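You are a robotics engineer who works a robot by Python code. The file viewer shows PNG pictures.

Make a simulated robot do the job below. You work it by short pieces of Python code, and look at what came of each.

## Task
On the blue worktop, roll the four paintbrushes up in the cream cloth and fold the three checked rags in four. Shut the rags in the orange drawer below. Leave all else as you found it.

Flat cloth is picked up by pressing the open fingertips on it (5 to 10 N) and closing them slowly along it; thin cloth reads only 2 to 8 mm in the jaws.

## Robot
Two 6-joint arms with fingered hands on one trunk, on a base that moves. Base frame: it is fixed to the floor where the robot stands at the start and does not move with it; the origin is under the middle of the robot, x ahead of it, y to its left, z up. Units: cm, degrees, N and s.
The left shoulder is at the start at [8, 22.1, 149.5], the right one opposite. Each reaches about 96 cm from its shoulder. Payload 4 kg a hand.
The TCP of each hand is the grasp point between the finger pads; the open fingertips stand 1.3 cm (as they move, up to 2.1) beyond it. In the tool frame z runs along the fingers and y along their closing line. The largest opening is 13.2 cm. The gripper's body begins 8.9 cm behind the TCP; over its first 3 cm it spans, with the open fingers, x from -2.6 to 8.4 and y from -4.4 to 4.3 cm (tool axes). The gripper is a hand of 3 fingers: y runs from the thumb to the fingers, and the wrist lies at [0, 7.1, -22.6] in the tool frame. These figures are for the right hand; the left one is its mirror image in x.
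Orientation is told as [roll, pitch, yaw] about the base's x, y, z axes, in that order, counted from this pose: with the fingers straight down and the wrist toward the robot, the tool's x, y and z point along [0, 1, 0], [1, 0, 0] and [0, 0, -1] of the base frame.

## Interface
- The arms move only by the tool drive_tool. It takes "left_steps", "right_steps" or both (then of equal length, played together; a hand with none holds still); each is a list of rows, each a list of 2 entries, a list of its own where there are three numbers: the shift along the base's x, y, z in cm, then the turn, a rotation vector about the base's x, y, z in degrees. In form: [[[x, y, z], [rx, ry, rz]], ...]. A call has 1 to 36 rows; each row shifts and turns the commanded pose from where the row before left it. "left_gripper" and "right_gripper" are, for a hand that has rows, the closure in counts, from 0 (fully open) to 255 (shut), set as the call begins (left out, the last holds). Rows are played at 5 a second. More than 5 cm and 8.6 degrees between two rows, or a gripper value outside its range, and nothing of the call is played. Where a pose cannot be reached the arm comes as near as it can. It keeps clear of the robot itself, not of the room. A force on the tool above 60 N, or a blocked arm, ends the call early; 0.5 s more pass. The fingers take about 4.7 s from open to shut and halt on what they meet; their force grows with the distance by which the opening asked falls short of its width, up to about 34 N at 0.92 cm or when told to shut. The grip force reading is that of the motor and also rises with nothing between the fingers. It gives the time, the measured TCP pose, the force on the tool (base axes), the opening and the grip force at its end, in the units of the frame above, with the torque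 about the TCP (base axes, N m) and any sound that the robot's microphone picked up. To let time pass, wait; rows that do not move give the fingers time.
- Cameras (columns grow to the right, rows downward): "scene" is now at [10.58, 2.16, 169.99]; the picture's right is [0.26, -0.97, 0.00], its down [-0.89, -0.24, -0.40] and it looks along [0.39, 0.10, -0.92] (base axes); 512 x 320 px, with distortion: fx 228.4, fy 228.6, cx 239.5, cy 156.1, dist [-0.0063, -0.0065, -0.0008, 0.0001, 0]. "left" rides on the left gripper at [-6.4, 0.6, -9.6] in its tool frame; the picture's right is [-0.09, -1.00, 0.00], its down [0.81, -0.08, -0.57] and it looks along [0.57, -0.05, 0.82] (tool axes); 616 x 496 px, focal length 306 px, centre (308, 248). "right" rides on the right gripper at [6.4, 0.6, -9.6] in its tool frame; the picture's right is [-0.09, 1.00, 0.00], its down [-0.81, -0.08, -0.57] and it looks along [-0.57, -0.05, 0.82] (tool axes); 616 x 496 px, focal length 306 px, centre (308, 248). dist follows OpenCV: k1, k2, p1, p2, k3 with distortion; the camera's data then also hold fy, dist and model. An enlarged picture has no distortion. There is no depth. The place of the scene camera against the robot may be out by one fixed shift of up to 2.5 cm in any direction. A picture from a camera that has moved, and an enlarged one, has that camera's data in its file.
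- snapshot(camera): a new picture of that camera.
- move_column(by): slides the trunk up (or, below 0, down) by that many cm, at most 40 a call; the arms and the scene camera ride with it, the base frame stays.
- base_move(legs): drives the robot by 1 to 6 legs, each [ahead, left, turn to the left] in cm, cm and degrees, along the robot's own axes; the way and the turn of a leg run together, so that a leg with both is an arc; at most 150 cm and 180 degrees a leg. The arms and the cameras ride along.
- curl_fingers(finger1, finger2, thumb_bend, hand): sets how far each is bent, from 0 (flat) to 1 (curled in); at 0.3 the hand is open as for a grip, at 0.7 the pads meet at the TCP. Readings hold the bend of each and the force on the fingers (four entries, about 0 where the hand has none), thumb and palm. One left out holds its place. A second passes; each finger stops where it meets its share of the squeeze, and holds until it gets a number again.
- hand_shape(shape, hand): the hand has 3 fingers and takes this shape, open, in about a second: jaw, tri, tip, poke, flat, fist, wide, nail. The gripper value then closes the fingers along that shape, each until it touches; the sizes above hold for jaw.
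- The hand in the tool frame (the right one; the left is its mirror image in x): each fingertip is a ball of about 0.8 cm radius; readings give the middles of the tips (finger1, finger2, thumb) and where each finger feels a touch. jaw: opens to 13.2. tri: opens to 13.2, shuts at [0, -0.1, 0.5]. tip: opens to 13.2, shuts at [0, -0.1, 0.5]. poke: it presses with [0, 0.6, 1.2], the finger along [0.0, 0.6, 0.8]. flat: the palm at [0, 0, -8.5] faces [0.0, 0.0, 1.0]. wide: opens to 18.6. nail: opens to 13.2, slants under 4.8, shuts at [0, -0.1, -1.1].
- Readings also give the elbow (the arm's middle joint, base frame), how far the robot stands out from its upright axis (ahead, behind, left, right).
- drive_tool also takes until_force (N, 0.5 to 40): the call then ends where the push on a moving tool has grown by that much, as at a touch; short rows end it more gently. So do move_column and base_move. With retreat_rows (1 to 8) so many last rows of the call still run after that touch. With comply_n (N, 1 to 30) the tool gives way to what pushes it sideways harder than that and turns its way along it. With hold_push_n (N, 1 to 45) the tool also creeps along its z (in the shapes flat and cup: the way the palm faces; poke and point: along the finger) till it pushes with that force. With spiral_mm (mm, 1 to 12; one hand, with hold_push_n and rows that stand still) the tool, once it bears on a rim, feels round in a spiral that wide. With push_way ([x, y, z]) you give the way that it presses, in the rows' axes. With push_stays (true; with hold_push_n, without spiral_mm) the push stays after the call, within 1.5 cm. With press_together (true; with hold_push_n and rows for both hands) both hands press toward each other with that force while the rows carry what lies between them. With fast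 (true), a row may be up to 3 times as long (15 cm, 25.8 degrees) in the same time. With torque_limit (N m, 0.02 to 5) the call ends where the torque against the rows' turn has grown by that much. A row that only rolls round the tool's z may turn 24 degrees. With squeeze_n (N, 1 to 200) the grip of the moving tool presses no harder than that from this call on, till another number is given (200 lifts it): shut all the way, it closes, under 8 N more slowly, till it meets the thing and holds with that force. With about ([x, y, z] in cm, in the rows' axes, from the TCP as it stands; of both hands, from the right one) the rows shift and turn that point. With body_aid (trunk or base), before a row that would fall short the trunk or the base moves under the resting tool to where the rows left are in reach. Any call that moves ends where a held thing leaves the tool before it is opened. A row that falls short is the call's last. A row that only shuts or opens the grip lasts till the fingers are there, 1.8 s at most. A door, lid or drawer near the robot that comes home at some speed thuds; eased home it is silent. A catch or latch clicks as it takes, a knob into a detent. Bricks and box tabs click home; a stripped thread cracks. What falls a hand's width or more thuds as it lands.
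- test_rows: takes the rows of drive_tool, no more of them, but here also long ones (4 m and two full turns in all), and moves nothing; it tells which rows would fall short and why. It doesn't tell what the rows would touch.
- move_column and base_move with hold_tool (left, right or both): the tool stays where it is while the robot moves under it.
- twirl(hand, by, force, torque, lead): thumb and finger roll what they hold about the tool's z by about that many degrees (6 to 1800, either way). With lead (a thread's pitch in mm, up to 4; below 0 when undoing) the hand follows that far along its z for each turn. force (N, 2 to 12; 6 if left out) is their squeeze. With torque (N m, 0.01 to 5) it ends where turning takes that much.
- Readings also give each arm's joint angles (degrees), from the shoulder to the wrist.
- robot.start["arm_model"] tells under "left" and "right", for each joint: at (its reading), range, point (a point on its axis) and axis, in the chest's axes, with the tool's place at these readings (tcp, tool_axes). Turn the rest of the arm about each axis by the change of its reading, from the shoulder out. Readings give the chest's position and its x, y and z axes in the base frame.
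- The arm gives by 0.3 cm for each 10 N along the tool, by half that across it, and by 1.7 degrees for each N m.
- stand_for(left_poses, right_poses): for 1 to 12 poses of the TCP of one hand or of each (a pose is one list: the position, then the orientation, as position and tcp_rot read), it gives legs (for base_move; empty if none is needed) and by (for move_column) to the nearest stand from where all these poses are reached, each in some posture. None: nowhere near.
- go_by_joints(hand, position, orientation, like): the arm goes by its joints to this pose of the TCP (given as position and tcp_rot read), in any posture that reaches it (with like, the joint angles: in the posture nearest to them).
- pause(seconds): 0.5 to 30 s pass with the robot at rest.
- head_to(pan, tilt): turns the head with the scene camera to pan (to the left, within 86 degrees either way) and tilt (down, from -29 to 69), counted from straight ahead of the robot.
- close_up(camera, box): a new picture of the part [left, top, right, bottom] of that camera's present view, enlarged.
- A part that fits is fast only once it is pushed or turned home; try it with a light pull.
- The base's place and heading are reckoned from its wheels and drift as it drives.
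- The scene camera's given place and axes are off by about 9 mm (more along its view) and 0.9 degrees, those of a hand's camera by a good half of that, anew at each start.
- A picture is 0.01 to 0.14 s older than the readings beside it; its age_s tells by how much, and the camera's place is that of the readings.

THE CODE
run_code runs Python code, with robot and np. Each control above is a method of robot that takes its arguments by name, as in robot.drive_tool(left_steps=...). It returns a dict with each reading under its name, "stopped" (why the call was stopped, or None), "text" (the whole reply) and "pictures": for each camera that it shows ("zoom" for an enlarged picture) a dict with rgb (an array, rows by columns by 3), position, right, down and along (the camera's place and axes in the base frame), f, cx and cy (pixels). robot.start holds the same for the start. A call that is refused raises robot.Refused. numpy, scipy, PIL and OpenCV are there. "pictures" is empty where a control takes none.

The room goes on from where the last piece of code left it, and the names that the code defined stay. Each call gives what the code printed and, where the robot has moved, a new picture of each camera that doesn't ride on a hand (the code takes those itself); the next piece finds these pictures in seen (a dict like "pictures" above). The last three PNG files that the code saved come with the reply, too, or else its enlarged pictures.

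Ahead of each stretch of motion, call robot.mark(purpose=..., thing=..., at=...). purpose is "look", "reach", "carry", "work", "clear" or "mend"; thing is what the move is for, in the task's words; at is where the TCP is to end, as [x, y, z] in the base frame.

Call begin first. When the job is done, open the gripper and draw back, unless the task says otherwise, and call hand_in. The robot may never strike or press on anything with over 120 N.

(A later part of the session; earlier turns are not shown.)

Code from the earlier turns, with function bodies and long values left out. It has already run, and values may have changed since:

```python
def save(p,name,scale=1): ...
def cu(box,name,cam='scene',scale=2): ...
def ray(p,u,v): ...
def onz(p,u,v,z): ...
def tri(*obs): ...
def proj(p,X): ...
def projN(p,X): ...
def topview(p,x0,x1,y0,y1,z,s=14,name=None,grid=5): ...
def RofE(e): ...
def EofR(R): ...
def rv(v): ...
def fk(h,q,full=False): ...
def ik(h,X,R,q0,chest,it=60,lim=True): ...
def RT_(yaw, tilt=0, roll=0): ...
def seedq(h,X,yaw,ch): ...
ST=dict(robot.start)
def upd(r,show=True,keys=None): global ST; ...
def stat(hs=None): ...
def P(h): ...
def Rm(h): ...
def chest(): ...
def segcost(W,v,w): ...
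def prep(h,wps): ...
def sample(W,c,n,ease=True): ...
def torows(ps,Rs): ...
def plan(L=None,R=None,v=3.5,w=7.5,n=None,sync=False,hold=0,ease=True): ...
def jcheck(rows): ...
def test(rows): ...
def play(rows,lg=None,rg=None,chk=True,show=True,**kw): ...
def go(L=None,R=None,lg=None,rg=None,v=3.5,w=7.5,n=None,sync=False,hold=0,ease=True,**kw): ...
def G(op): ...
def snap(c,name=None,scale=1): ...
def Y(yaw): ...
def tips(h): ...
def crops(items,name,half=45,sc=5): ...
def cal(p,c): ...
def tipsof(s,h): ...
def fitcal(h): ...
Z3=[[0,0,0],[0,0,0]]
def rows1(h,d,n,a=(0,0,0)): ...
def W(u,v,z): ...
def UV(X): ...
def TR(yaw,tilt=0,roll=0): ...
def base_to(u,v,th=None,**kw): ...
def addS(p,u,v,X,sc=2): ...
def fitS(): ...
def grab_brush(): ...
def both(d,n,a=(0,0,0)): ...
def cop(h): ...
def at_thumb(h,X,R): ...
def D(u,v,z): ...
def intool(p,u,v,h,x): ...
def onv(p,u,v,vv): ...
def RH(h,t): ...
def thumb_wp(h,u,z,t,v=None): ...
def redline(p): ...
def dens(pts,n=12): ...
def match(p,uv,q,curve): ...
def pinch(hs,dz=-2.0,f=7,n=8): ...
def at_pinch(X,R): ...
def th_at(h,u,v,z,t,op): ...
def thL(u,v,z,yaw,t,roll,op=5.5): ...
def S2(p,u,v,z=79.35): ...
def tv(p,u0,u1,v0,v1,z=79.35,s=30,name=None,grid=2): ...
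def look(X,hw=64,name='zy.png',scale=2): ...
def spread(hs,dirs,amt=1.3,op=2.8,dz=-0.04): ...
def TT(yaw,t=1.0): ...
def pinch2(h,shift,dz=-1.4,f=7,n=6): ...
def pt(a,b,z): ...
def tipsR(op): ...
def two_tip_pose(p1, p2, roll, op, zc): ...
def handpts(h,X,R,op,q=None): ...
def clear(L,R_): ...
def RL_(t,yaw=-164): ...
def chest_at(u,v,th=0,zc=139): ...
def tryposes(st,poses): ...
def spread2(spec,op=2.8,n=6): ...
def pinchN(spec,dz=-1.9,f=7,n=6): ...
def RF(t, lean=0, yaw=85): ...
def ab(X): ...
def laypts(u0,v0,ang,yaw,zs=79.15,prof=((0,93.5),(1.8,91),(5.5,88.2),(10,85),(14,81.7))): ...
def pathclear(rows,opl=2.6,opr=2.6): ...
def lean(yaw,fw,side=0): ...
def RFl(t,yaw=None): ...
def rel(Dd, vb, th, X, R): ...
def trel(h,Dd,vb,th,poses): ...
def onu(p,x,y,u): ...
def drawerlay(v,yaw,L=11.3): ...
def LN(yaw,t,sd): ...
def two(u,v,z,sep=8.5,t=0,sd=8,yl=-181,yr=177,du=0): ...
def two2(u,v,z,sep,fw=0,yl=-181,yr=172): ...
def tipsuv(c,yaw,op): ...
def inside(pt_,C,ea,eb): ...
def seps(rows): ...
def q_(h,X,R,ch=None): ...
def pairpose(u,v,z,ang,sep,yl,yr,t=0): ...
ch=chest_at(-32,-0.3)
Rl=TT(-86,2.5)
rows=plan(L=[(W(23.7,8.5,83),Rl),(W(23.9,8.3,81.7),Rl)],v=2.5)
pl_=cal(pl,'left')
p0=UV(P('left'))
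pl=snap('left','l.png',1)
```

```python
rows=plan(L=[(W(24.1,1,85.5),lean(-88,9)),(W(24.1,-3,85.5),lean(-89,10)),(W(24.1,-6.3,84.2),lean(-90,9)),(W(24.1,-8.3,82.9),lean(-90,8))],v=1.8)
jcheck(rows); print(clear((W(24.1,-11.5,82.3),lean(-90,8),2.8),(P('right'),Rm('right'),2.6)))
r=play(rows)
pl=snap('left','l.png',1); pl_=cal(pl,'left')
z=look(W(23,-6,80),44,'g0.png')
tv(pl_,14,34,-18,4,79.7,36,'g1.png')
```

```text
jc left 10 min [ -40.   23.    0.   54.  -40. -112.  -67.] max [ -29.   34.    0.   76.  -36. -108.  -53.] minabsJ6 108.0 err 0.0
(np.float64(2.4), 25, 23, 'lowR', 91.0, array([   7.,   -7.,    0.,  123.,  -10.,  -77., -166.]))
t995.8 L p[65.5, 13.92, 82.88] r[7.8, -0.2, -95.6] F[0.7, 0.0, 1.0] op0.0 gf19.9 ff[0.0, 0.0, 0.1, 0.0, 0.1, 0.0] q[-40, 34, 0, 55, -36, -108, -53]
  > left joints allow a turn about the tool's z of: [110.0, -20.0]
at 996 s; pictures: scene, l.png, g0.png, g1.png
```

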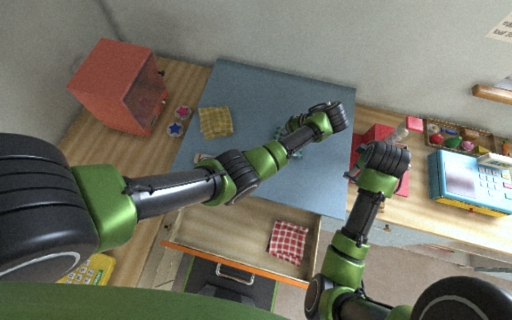

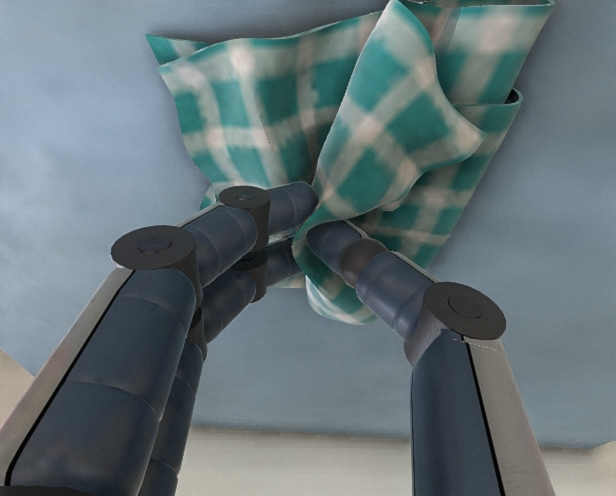

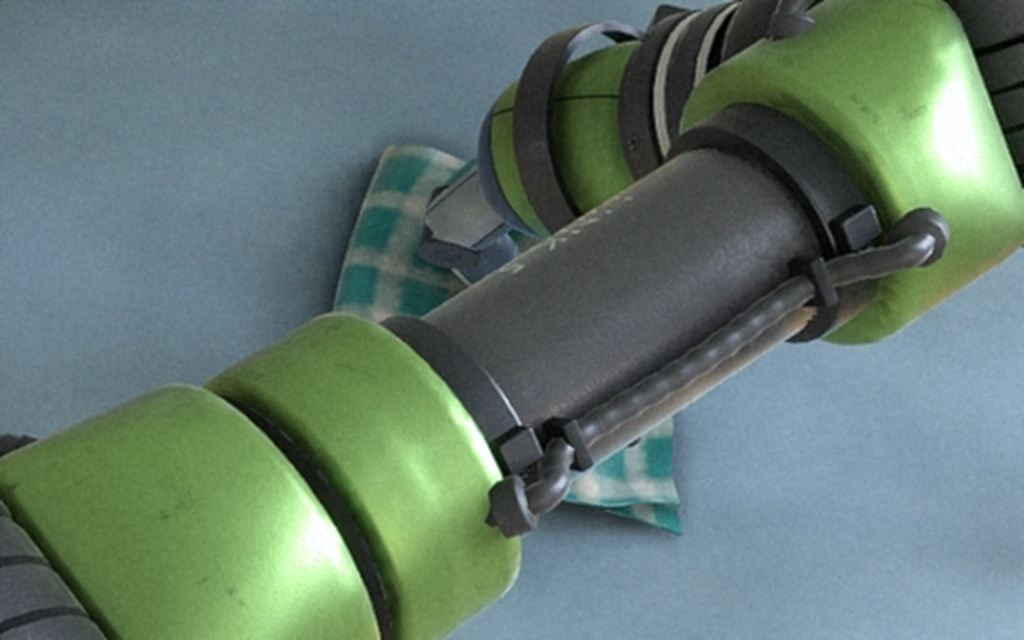

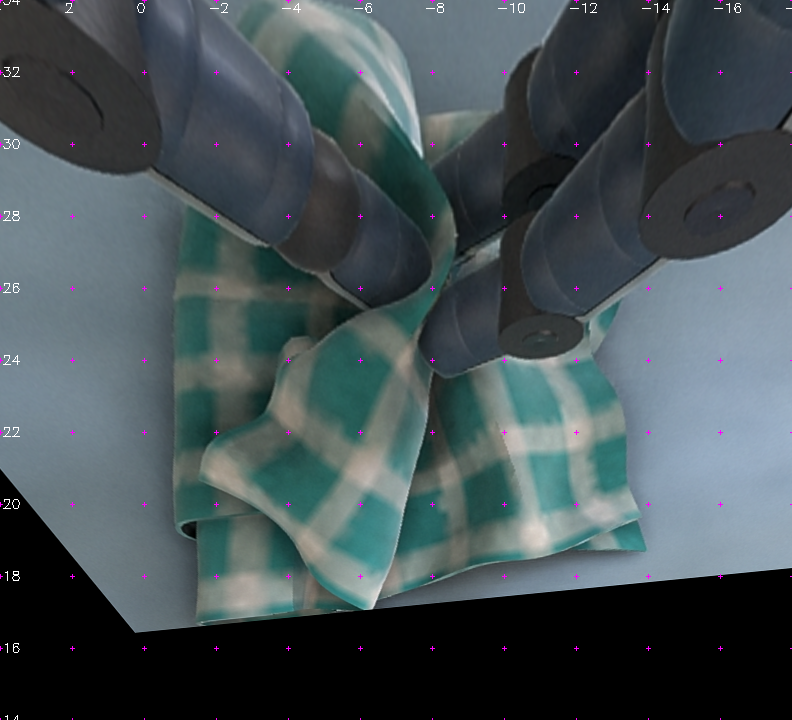

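```python
print(UV(P('right')),clear((W(24.1,-13.3,82.3),lean(-90,8),2.8),(W(10,-31,90),TR(156),2.6)),q_('left',(24.1,-13.3,82.3),lean(-90,8)),q_('right',(10,-31,90),TR(156)))
rows=plan(L=[(W(24.1,-9.1,82.4),lean(-90,8))],R=[(W(10,-31,90),TR(156))],n=3)
r=play(rows,show=False)
play({'left':[Z3]+[[list(D(0,-0.8,-0.02)),[0,0,0]]]*5},lg=G(2.8),chk=True)
pl=snap('left','l.png',1); pl_=cal(pl,'left')
z=look(W(23,-6,80),44,'g0.png')
tv(pl_,14,34,-20,2,79.7,36,'g1.png')
```

```text
[ 14.05 -28.9   90.09] (np.float64(5.3), 25, 23, 'lowR', 90.9, array([  12.,  -13.,    0.,  128.,   -8.,  -76., -168.])) (array([ -43.,   44.,    0.,   36.,  -34., -103.,  -45.]), 0.0) (array([  12.,  -13.,    0.,  128.,   -8.,  -76., -168.]), 0.0)
  > left joints allow a turn about the tool's z of: [110.0, -40.0]
  > right joints allow a turn about the tool's z of: [70.0, 0.0]
t999.4 L p[65.0, 9.17, 82.29] r[8.3, 0.0, -95.6] F[0.5, 0.0, 1.0] op2.76 gf0.1 ff[0.0, 0.1, 0.1, 0.0, 0.1, 0.1] q[-43, 42, 0, 39, -34, -104, -45]
  > left joints allow a turn about the tool's z of: [120.0, -220.0]
at 999 s; pictures: scene, l.png, g0.png, g1.png
```

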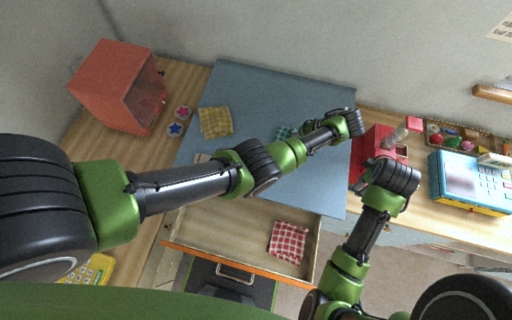

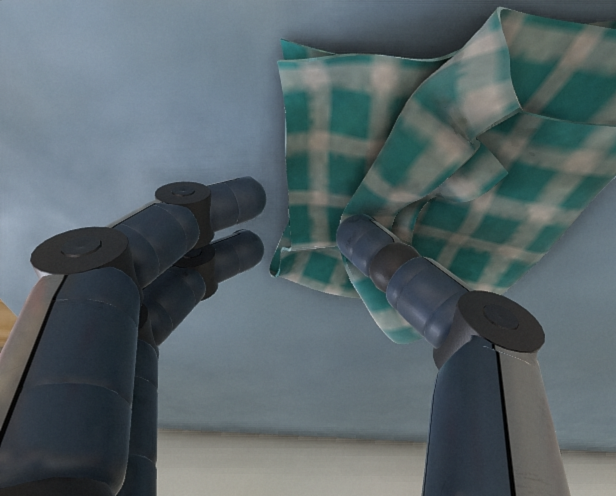

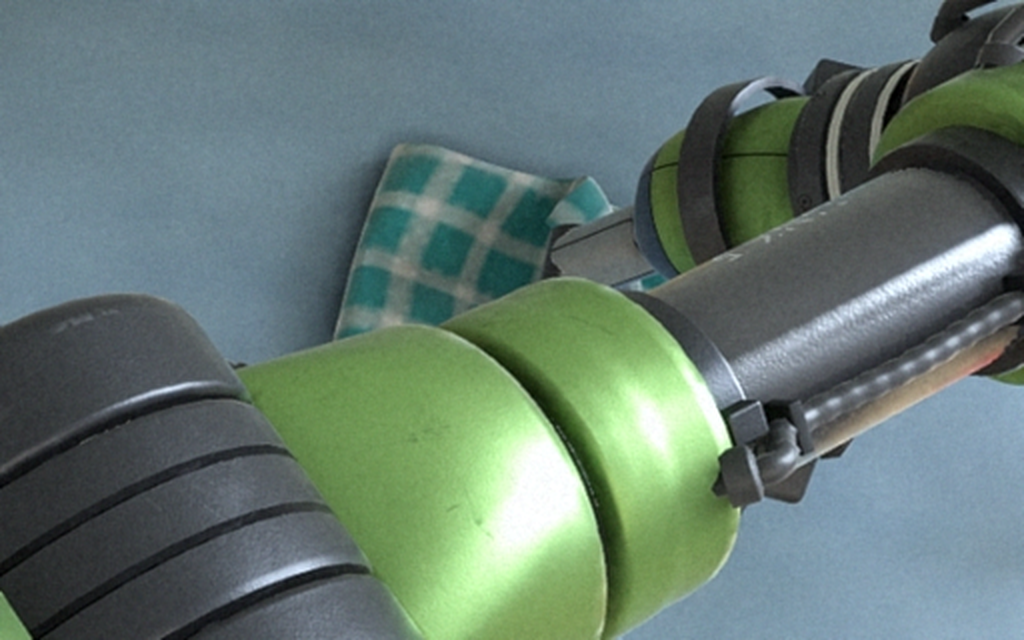

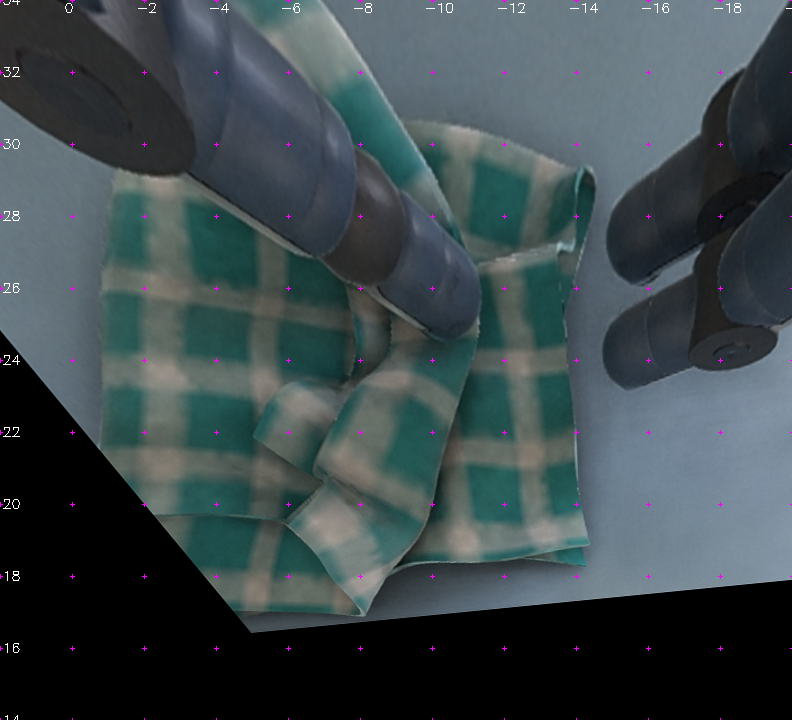

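```python
robot.mark(purpose='mend',thing='green checked rag',at=list(map(float,W(24.1,-8,85))))
rows=plan(L=[(W(24.1,-12.8,84.5),lean(-90,9)),(W(24.1,-8.5,85.5),lean(-90,10))],v=2)
jcheck(rows)
r=play(rows)
pl=snap('left','l.png',1); pl_=cal(pl,'left')
prr=snap('right','r.png',1)
tv(pl_,14,34,-20,2,79.7,36,'g1.png')
```

```text
jc left 6 min [ -43.   33.    0.   41.  -38. -111.  -55.] max [ -40.   42.    0.   61.  -34. -105.  -46.] minabsJ6 105.0 err 0.0
t1001.1 L p[65.51, 13.77, 85.54] r[9.8, -0.2, -95.6] F[0.4, -0.7, 1.3] op2.77 gf0.1 ff[0.1, 0.0, 0.1, 0.1, 0.1, 0.0] q[-40, 32, 0, 61, -38, -111, -55]
  > left joints allow a turn about the tool's z of: [110.0, -10.0]
at 1001 s; pictures: scene, l.png, r.png, g1.png
```

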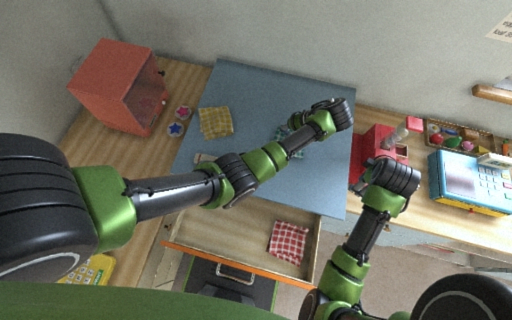

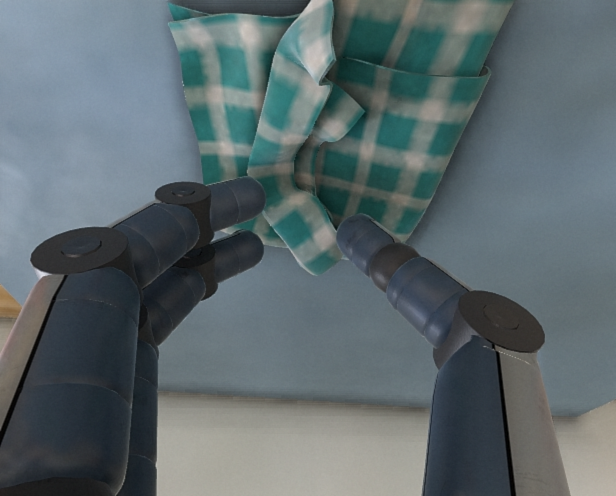

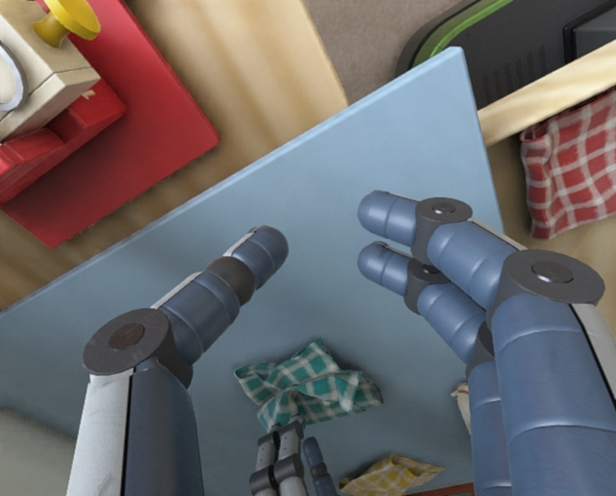

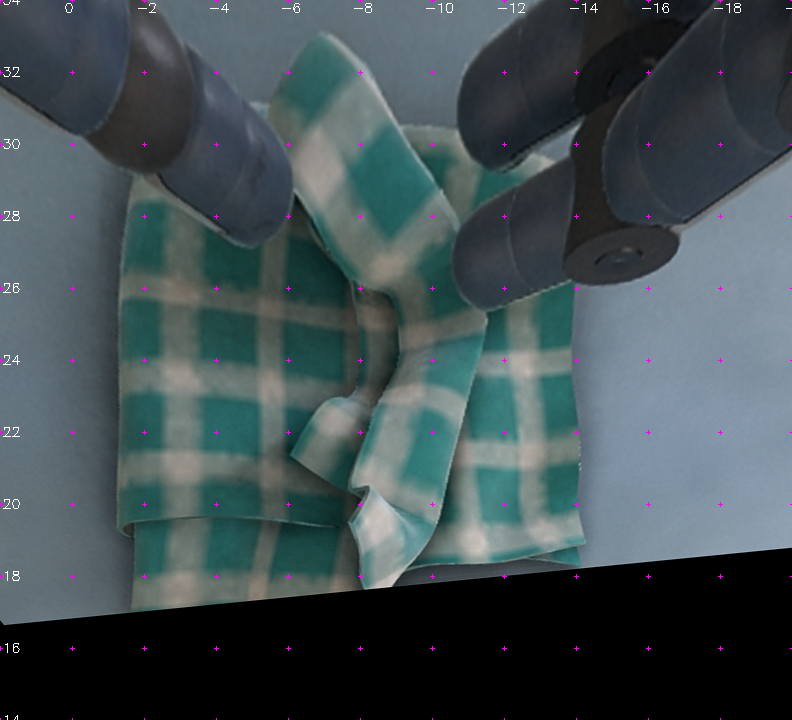

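```python
zl=cu([160,0,520,290],'g0.png','left',2)
zr=cu([225,325,395,445],'g2.png','right',2)
z=look(W(23,-6,80),36,'g1.png')
```

```text
at 1001 s; pictures: g0.png, g2.png, g1.png
```

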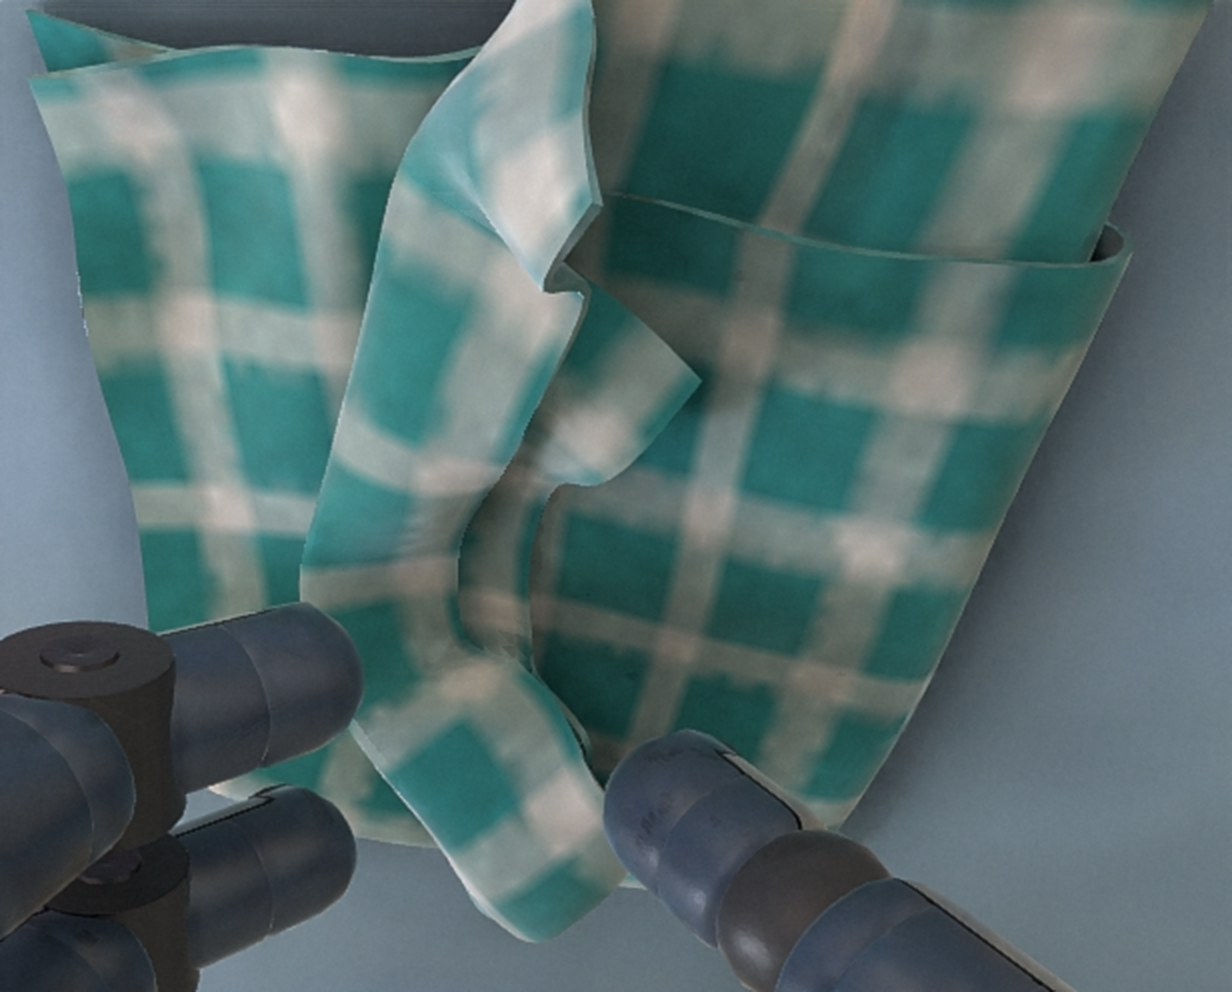

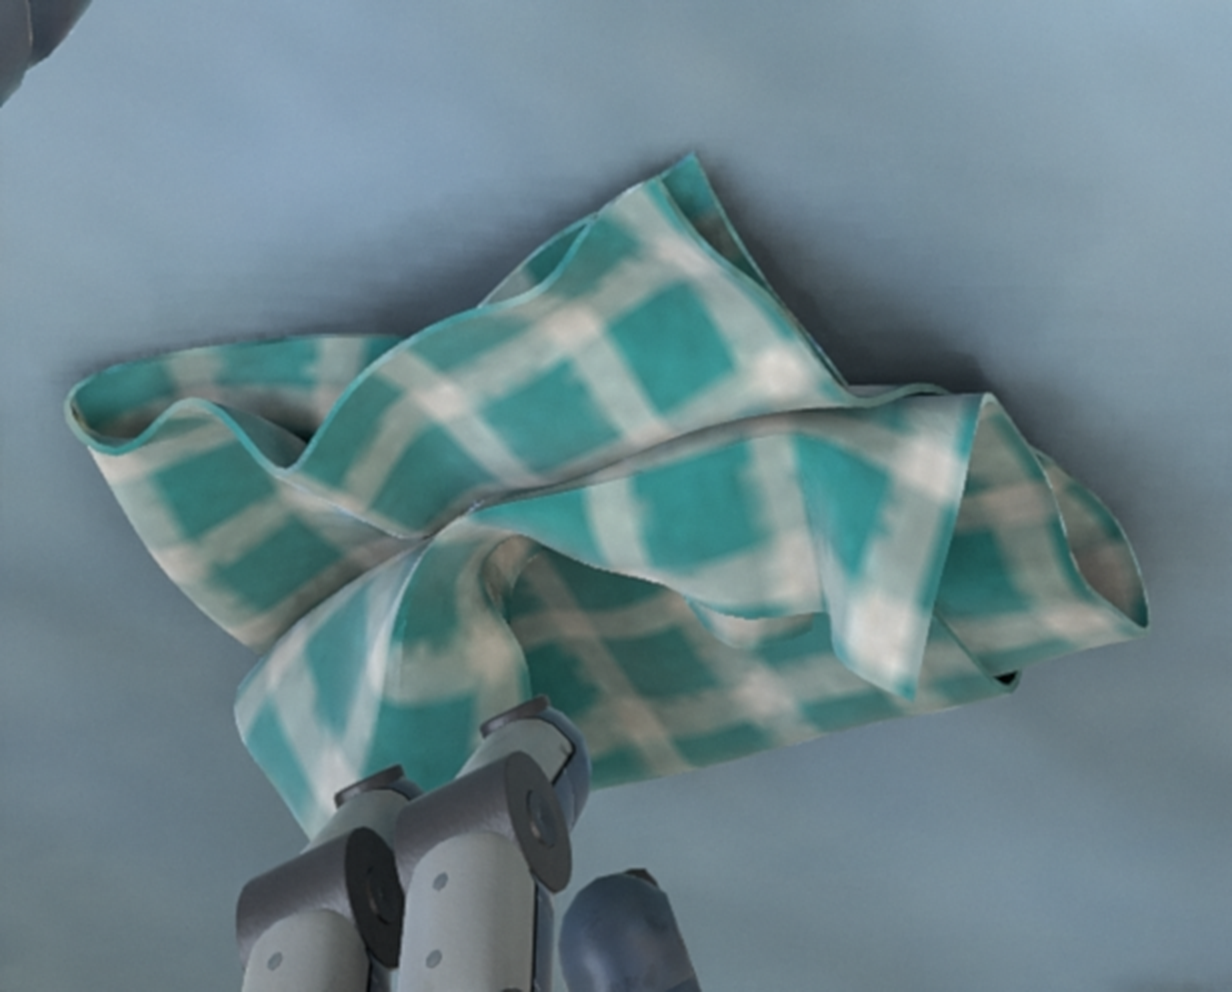

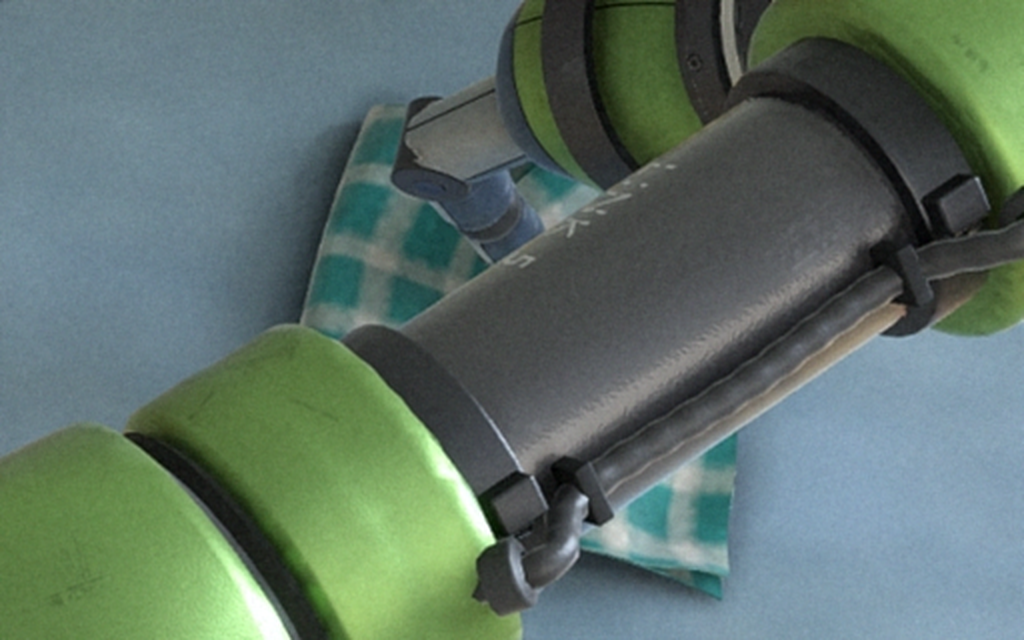

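```python
zl_=cal(zl,'left'); zr_=cal(zr,'right')
for nme,a,b in [('nearcorner',(600,205),(912,698)),('inner',(701,380),(750,647)),('centre',(460,590),(497,570)),('far',(545,938),(310,835)),('far2',(470,895),(240,715)),('cross far',(560,820),(490,660)),('cross c',(475,680),(480,560)),('fold near',(1130,245),(1015,685)),('rim2',(583,300),(825,612)),('rim3',(470,480),(625,555))]:
    X,e=tri((zl_,a[0]/2,a[1]/2),(zr_,b[0]/2,b[1]/2)); print(nme,UV(X),np.round(e,2))
```

```text
nearcorner [18.57 -8.02 84.08] [0.09 0.09]
inner [21.15 -6.57 81.89] [0.56 0.56]
centre [24.46 -9.05 80.99] [0.32 0.32]
far [29.07 -7.19 83.16] [0.13 0.13]
far2 [29.76 -8.42 81.71] [0.11 0.11]
cross far [26.57 -7.15 81.8 ] [0.72 0.72]
cross c [25.53 -8.64 80.71] [0.22 0.22]
fold near [19.03 -2.15 81.27] [0.11 0.11]
rim2 [19.78 -7.94 82.53] [0.09 0.09]
rim3 [22.42 -8.98 81.4 ] [0.15 0.15]
at 1001 s; pictures: none, as the robot has not moved
```

```python
robot.mark(purpose='mend',thing='green checked rag',at=list(map(float,W(24.3,-15,82))))
rows=plan(L=[(W(24.2,-5.5,86.7),lean(-125,5)),(W(24.3,-3.6,85.5),TR(-168)),(W(24.3,-3.4,83.4),TR(-180))],v=3,w=8)
jcheck(rows)
r=play(rows,lg=G(5.9))
print([UV(t) for t in tips('left')])
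pl=snap('left','l.png',1)
z=look(W(23,-6,80),36,'g1.png')
```

```text
jc left 14 min [ -40.   16.    0.   62.  -43. -110. -146.] max [-31.  32.   0.  85. -21. -66. -58.] minabsJ6 66.0 err 0.0
t1004.4 L p[66.17, 18.89, 83.36] r[-0.1, 0.2, 174.4] F[0.3, -0.2, 1.0] op5.81 gf0.1 ff[0.0, 0.1, 0.1, 0.0, 0.1, 0.0] q[-32, 16, 0, 84, -22, -66, -146]
  > left joints allow a turn about the tool's z of: [20.0, -100.0]
[array([20.61, -2.12, 82.83]), array([20.62, -4.48, 82.78]), array([28.08, -3.29, 82.94])]
at 1004 s; pictures: scene, l.png, g1.png
```

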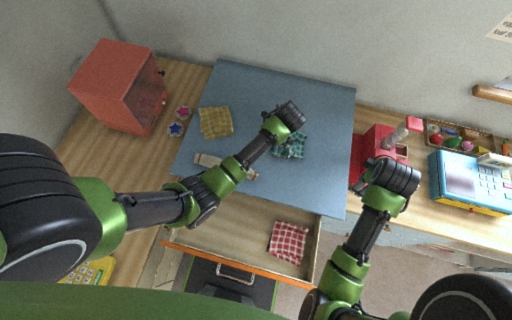

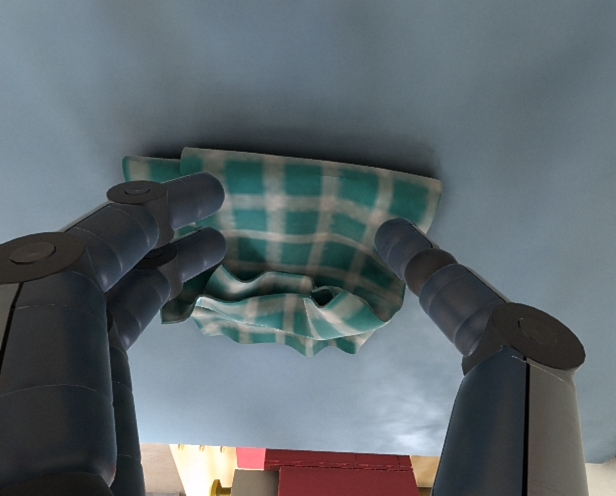

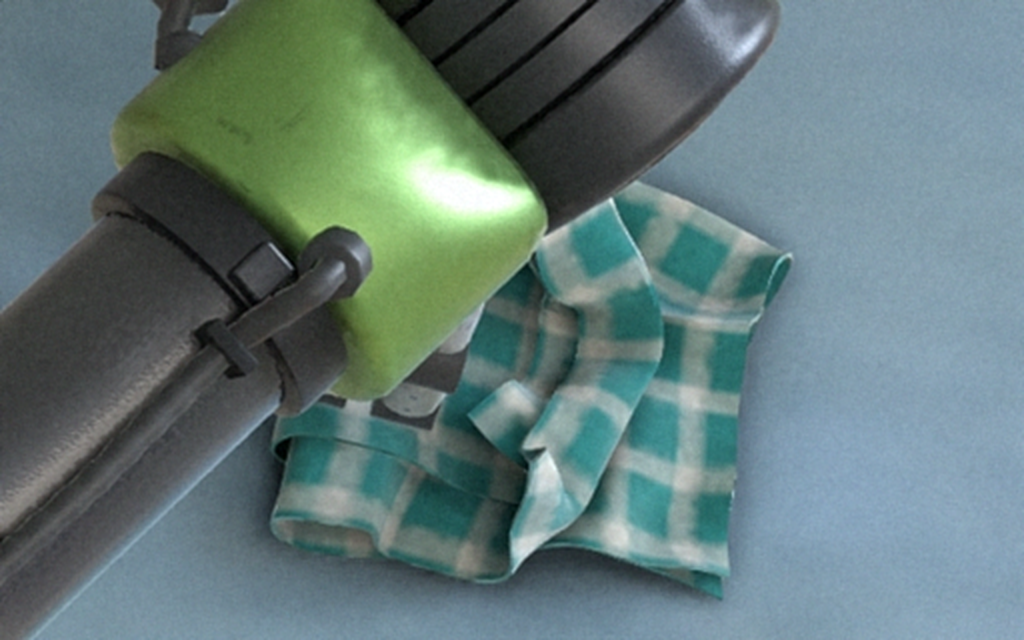

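```python
rows=plan(L=[(W(24.2,-4.2,81.9),TR(-180)),(W(24.2,-8,81.7),TR(-180)),(W(24.2,-12,81.8),TR(-180)),(W(24.2,-15.5,82.1),TR(-180))],v=1.2)
jcheck(rows); print(pathclear(rows,5.9,2.6))
r=play(rows)
pl=snap('left','l.png',1)
prr=snap('right','r.png',1)
z=look(W(23,-6,80),36,'g1.png')
```

```text
jc left 13 min [ -42.   16.    0.   62.  -29.  -65. -145.] max [ -32.   29.    0.   83.  -22.  -62. -131.] minabsJ6 62.0 err 0.0
[18.0, 17.6, 16.9, 15.8, 14.7, 13.6, 12.6, 11.5, 10.5, 9.4, 8.4, 7.5, 7.1]
t1007.3 L p[64.87, 6.75, 82.08] r[0.0, 0.1, 174.5] F[0.4, 0.2, 0.9] op5.82 gf0.2 ff[0.0, 0.1, 0.0, 0.1, 0.0, 0.0] q[-42, 28, 0, 63, -29, -63, -130]
  > left joints allow a turn about the tool's z of: [30.0, -70.0]
at 1007 s; pictures: scene, l.png, r.png, g1.png
```

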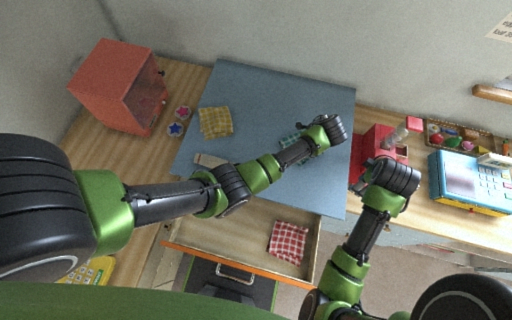

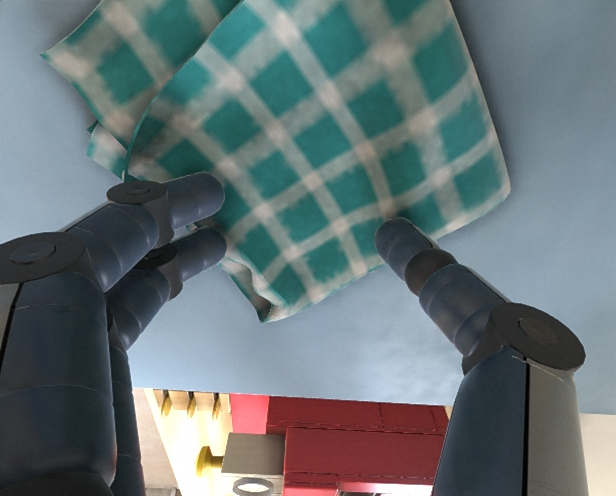

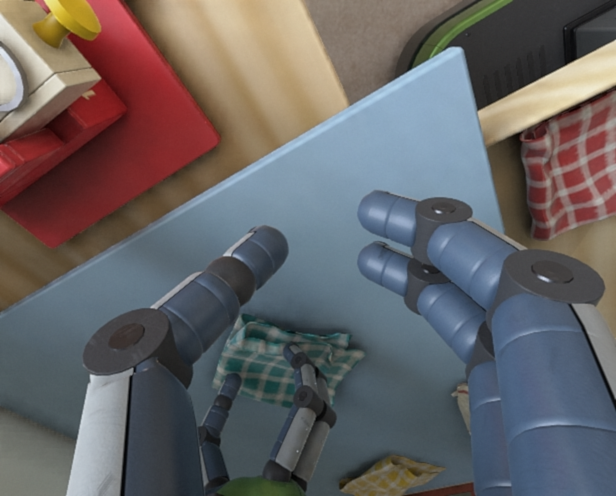

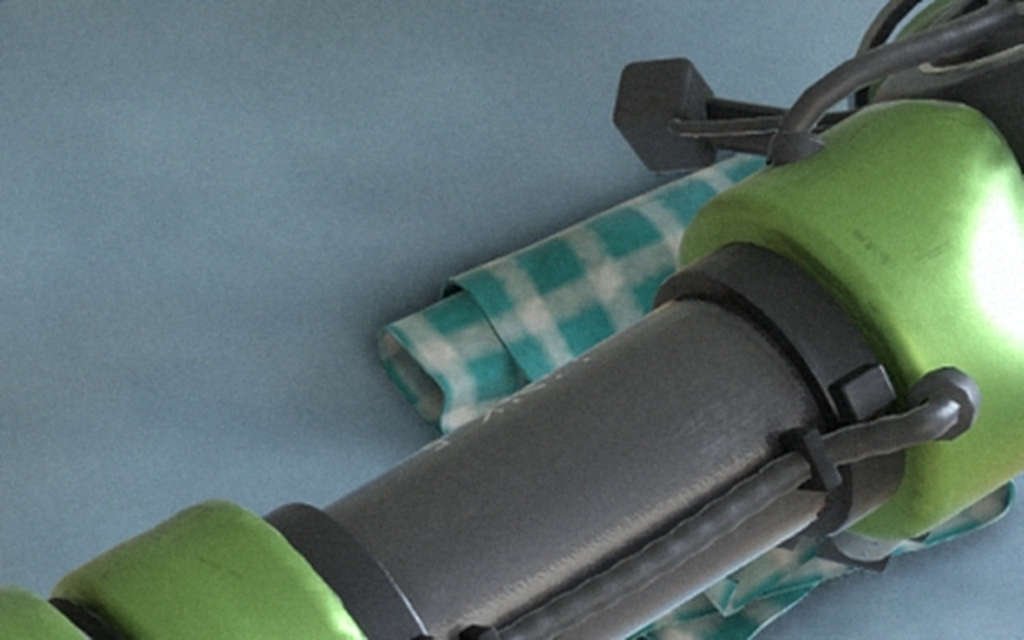

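```python
robot.mark(purpose='clear',thing='green checked rag',at=list(map(float,W(27,3,87))))
rows=plan(L=[(W(24.2,-15.5,85),TR(-180)),(W(25.5,-7,87.5),TR(-176)),(W(27,3,87),TR(-170))],v=3.2)
jcheck(rows)
r=play(rows,lg=G(3))
pl=snap('left','l.png',1)
z=look(W(24,-12,80),40,'g0.png'); pz=cal(z,'scene')
tv(pz,12,38,-26,0,79.9,36,'g1.png')
zr=cu([200,300,380,440],'g2.png','right',2)
```

```text
jc left 9 min [ -42.   17.    0.   65.  -28.  -73. -145.] max [ -24.   28.    0.   89.  -22.  -65. -132.] minabsJ6 65.0 err 0.0
t1009.5 L p[69.53, 24.86, 86.99] r[0.5, -0.3, -175.4] F[0.1, -0.1, 1.3] op2.87 gf0.0 ff[0.0, 0.0, 0.0, 0.1, 0.0, 0.1] q[-24, 16, 0, 89, -22, -72, -145]
  > left joints allow a turn about the tool's z of: [20.0, -80.0]
at 1009 s; pictures: scene, g0.png, g1.png, g2.png
```

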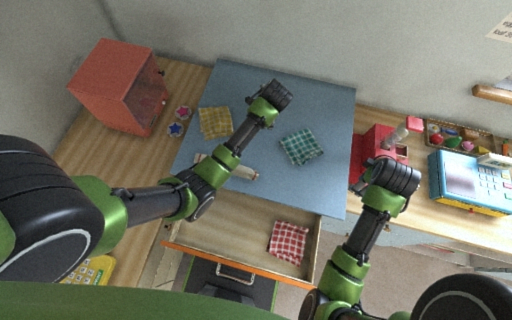

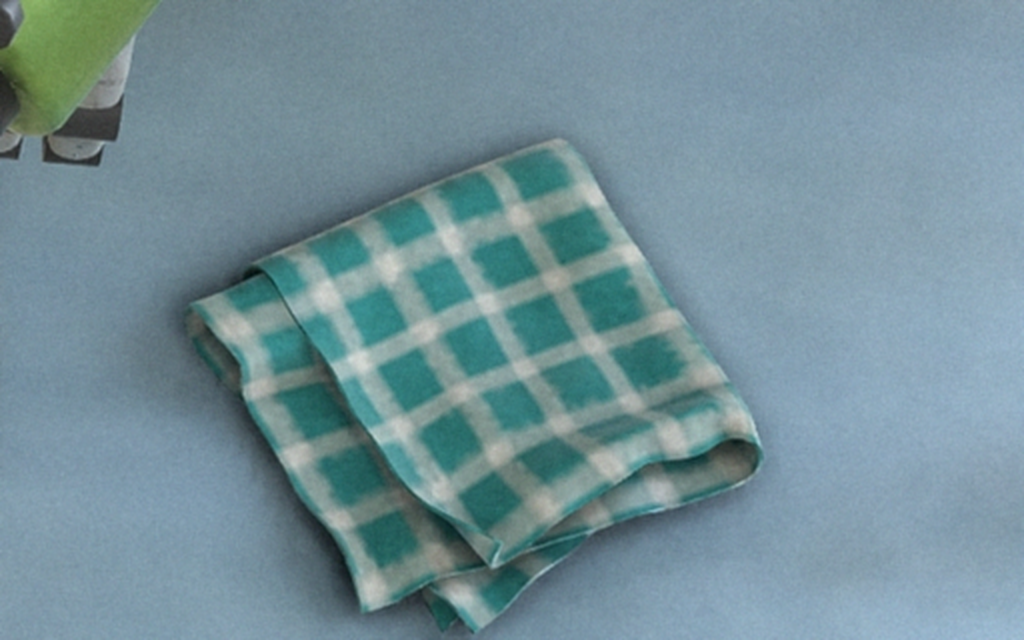

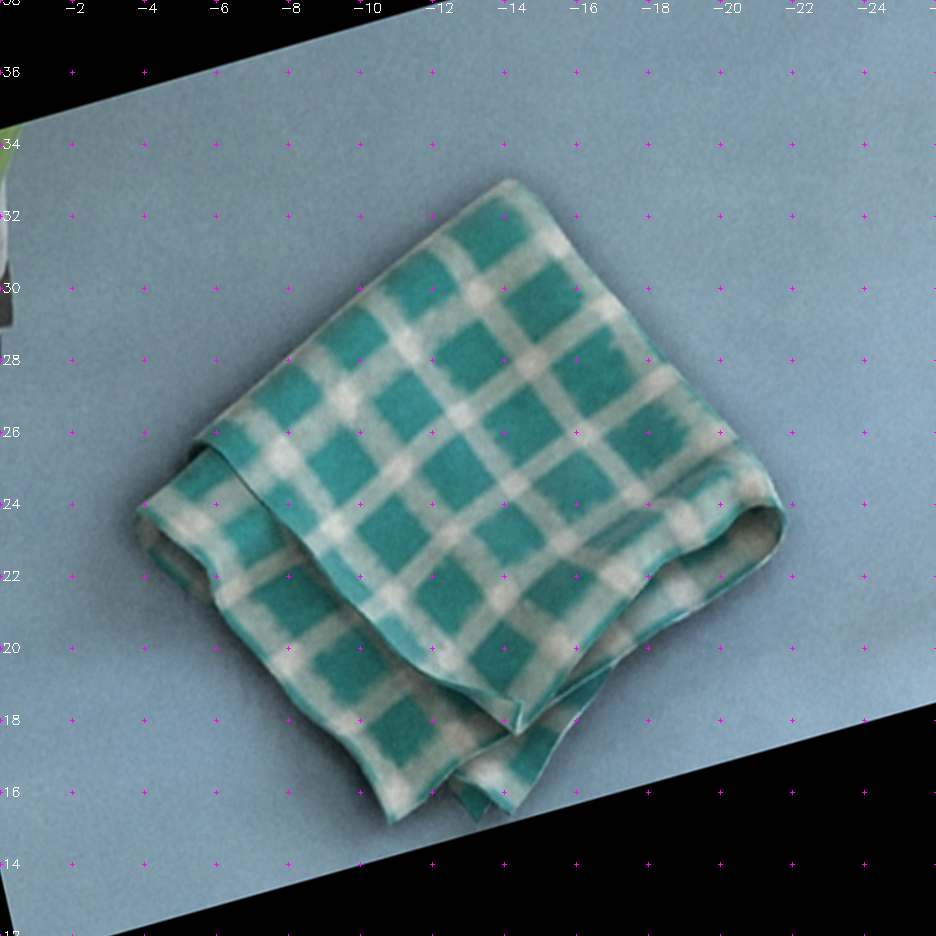

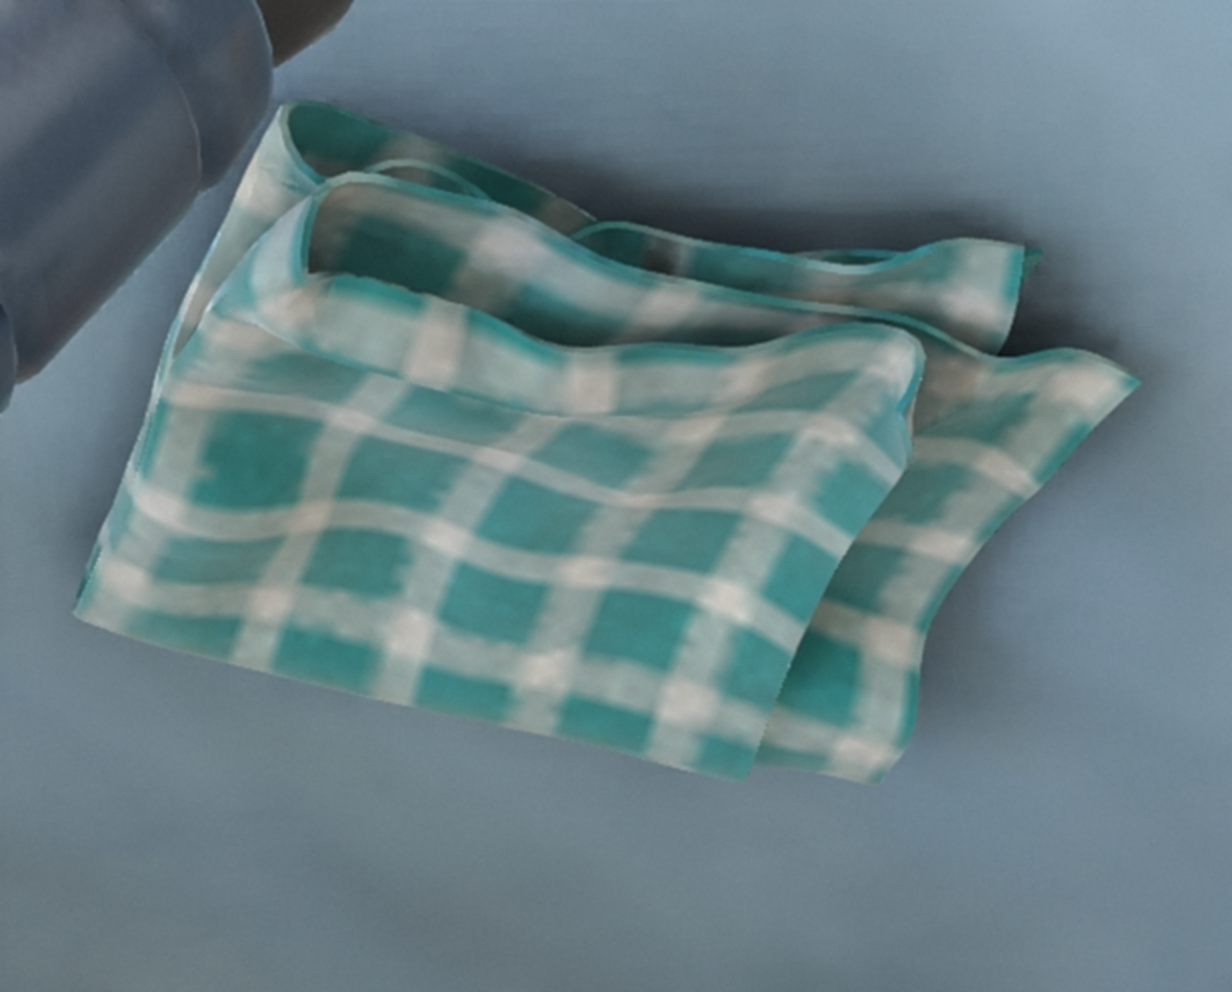

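```python
def RZ(a): return rv([0,0,a])
nrm=40.0; n_=np.array([np.cos(np.radians(nrm)),np.sin(np.radians(nrm))]); t_=np.array([n_[1],-n_[0]])
Sp=np.array([25.0,-5.35])+1.4*t_; cL=Sp-1.25*n_; print(Sp,cL)
Rl=RZ(nrm)@LN(-180,7,-8)
robot.mark(purpose='reach',thing='green checked rag',at=list(map(float,W(cL[0],cL[1],80.6))))
rows=plan(L=[(W(cL[0]+0.6,cL[1]+2.5,85.5),RZ(nrm-8)@LN(-180,5,-6)),(W(cL[0],cL[1],83.0),Rl)],v=3)
jcheck(rows); print(pathclear(rows,3.1,2.6))
r=play(rows,lg=G(3.2))
pl=snap('left','l.png',1); pl_=cal(pl,'left')
tv(pl_,16,36,-18,2,80.2,40,'g1.png')
print([UV(t) for t in tips('left')])
```

```text
[25.9  -6.42] [24.94 -7.23]
  jc left 7 min [ -34.   17.    0.   73.  -30.  -81. -142.] max [ -25.   23.    0.   88.  -23.  -73. -103.] minabsJ6 73.0 err 0.0
[22.7, 21.2, 19.6, 18.2, 16.7, 15.7, 15.2]
t1011.5 L p[66.46, 14.94, 82.99] r[7.7, -6.6, -146.6] F[0.3, 0.0, 1.4] op3.09 gf0.0 ff[0.0, 0.0, 0.0, 0.0, 0.0, 0.0] q[-34, 23, 0, 74, -30, -81, -103]
  > left joints allow a turn about the tool's z of: [60.0, -80.0]
[array([22.28, -7.91, 82.55]), array([23.87, -9.75, 82.89]), array([26.85, -5.78, 82.35])]
at 1011 s; pictures: scene, l.png, g1.png
```

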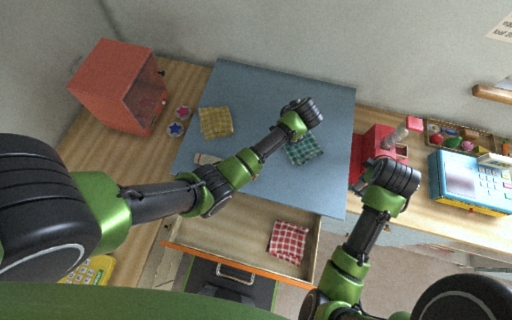

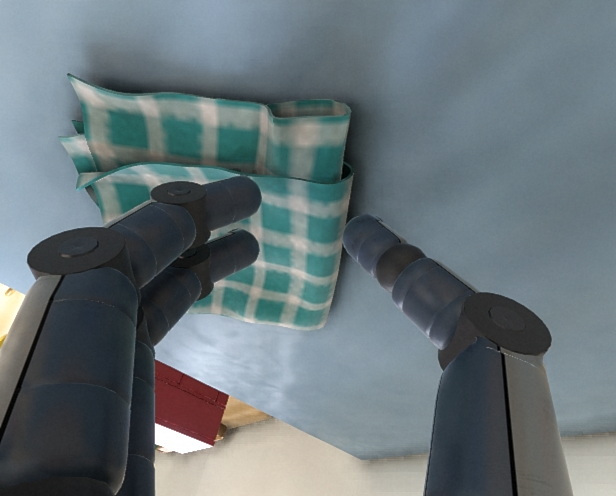

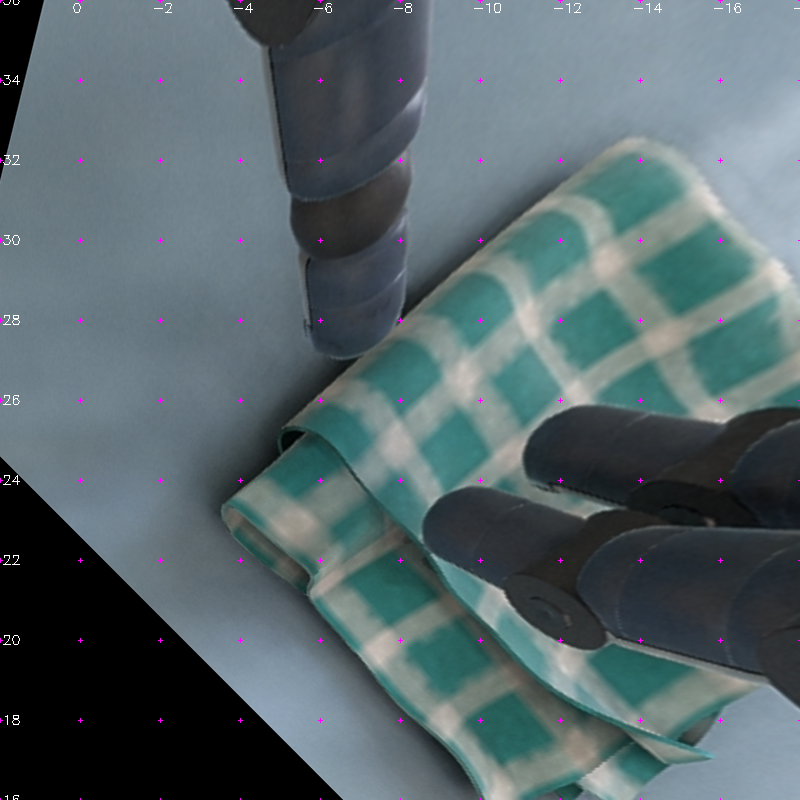

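```python
go(L=[(W(25.15,-7.08,81.8),Rl)],n=2,show=False)
r=pinch2('left',D(-1.4*n_[0],-1.4*n_[1],0),dz=-1.6,f=7,n=5)
play({'left':[Z3]*1},lg=255,squeeze_n=18,chk=False)
pl=snap('left','l.png',1)
print(UV(P('left')))
```

```text
> left joints allow a turn about the tool's z of: [60.0, -280.0]
STOPPED: stopped in row 4 (left hand): the force on the tool changed by as much as was asked; the commanded pose now lies on the row's line, as far along as the tool got
  > left joints allow a turn about the tool's z of: [60.0, -280.0]
  > stopped in row 4 (left hand): the force on the tool changed by as much as was asked; the commanded pose now lies on the row's line, as far along as the tool got
  > left joints allow a turn about the tool's z of: [60.0, -280.0]
cop (array([-0.31,  1.08,  7.3 ]), array([0.41, 1.77])) [array([22.5 , -7.77, 80.33]), array([24.09, -9.61, 80.7 ]), array([27.09, -5.64, 80.15])]
t1017.0 L p[65.57, 14.18, 80.84] r[8.1, -7.1, -146.6] F[0.5, 0.0, 6.3] op0.0 gf8.0 ff[0.0, 0.0, 0.0, 0.0, 0.1, 0.0] q[-35, 22, 0, 71, -30, -78, -100]
  > left joints allow a turn about the tool's z of: [60.0, -280.0]
t1017.6 L p[65.57, 14.18, 80.79] r[8.1, -7.1, -146.6] F[0.5, -0.3, 5.4] op0.0 gf18.1 ff[0.0, 0.1, 0.1, 0.0, 0.1, 0.0] q[-35, 22, 0, 71, -30, -78, -100]
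  > left joints allow a turn about the tool's z of: [60.0, -280.0]
[24.14 -8.06 80.79]
at 1018 s; pictures: scene, l.png
```

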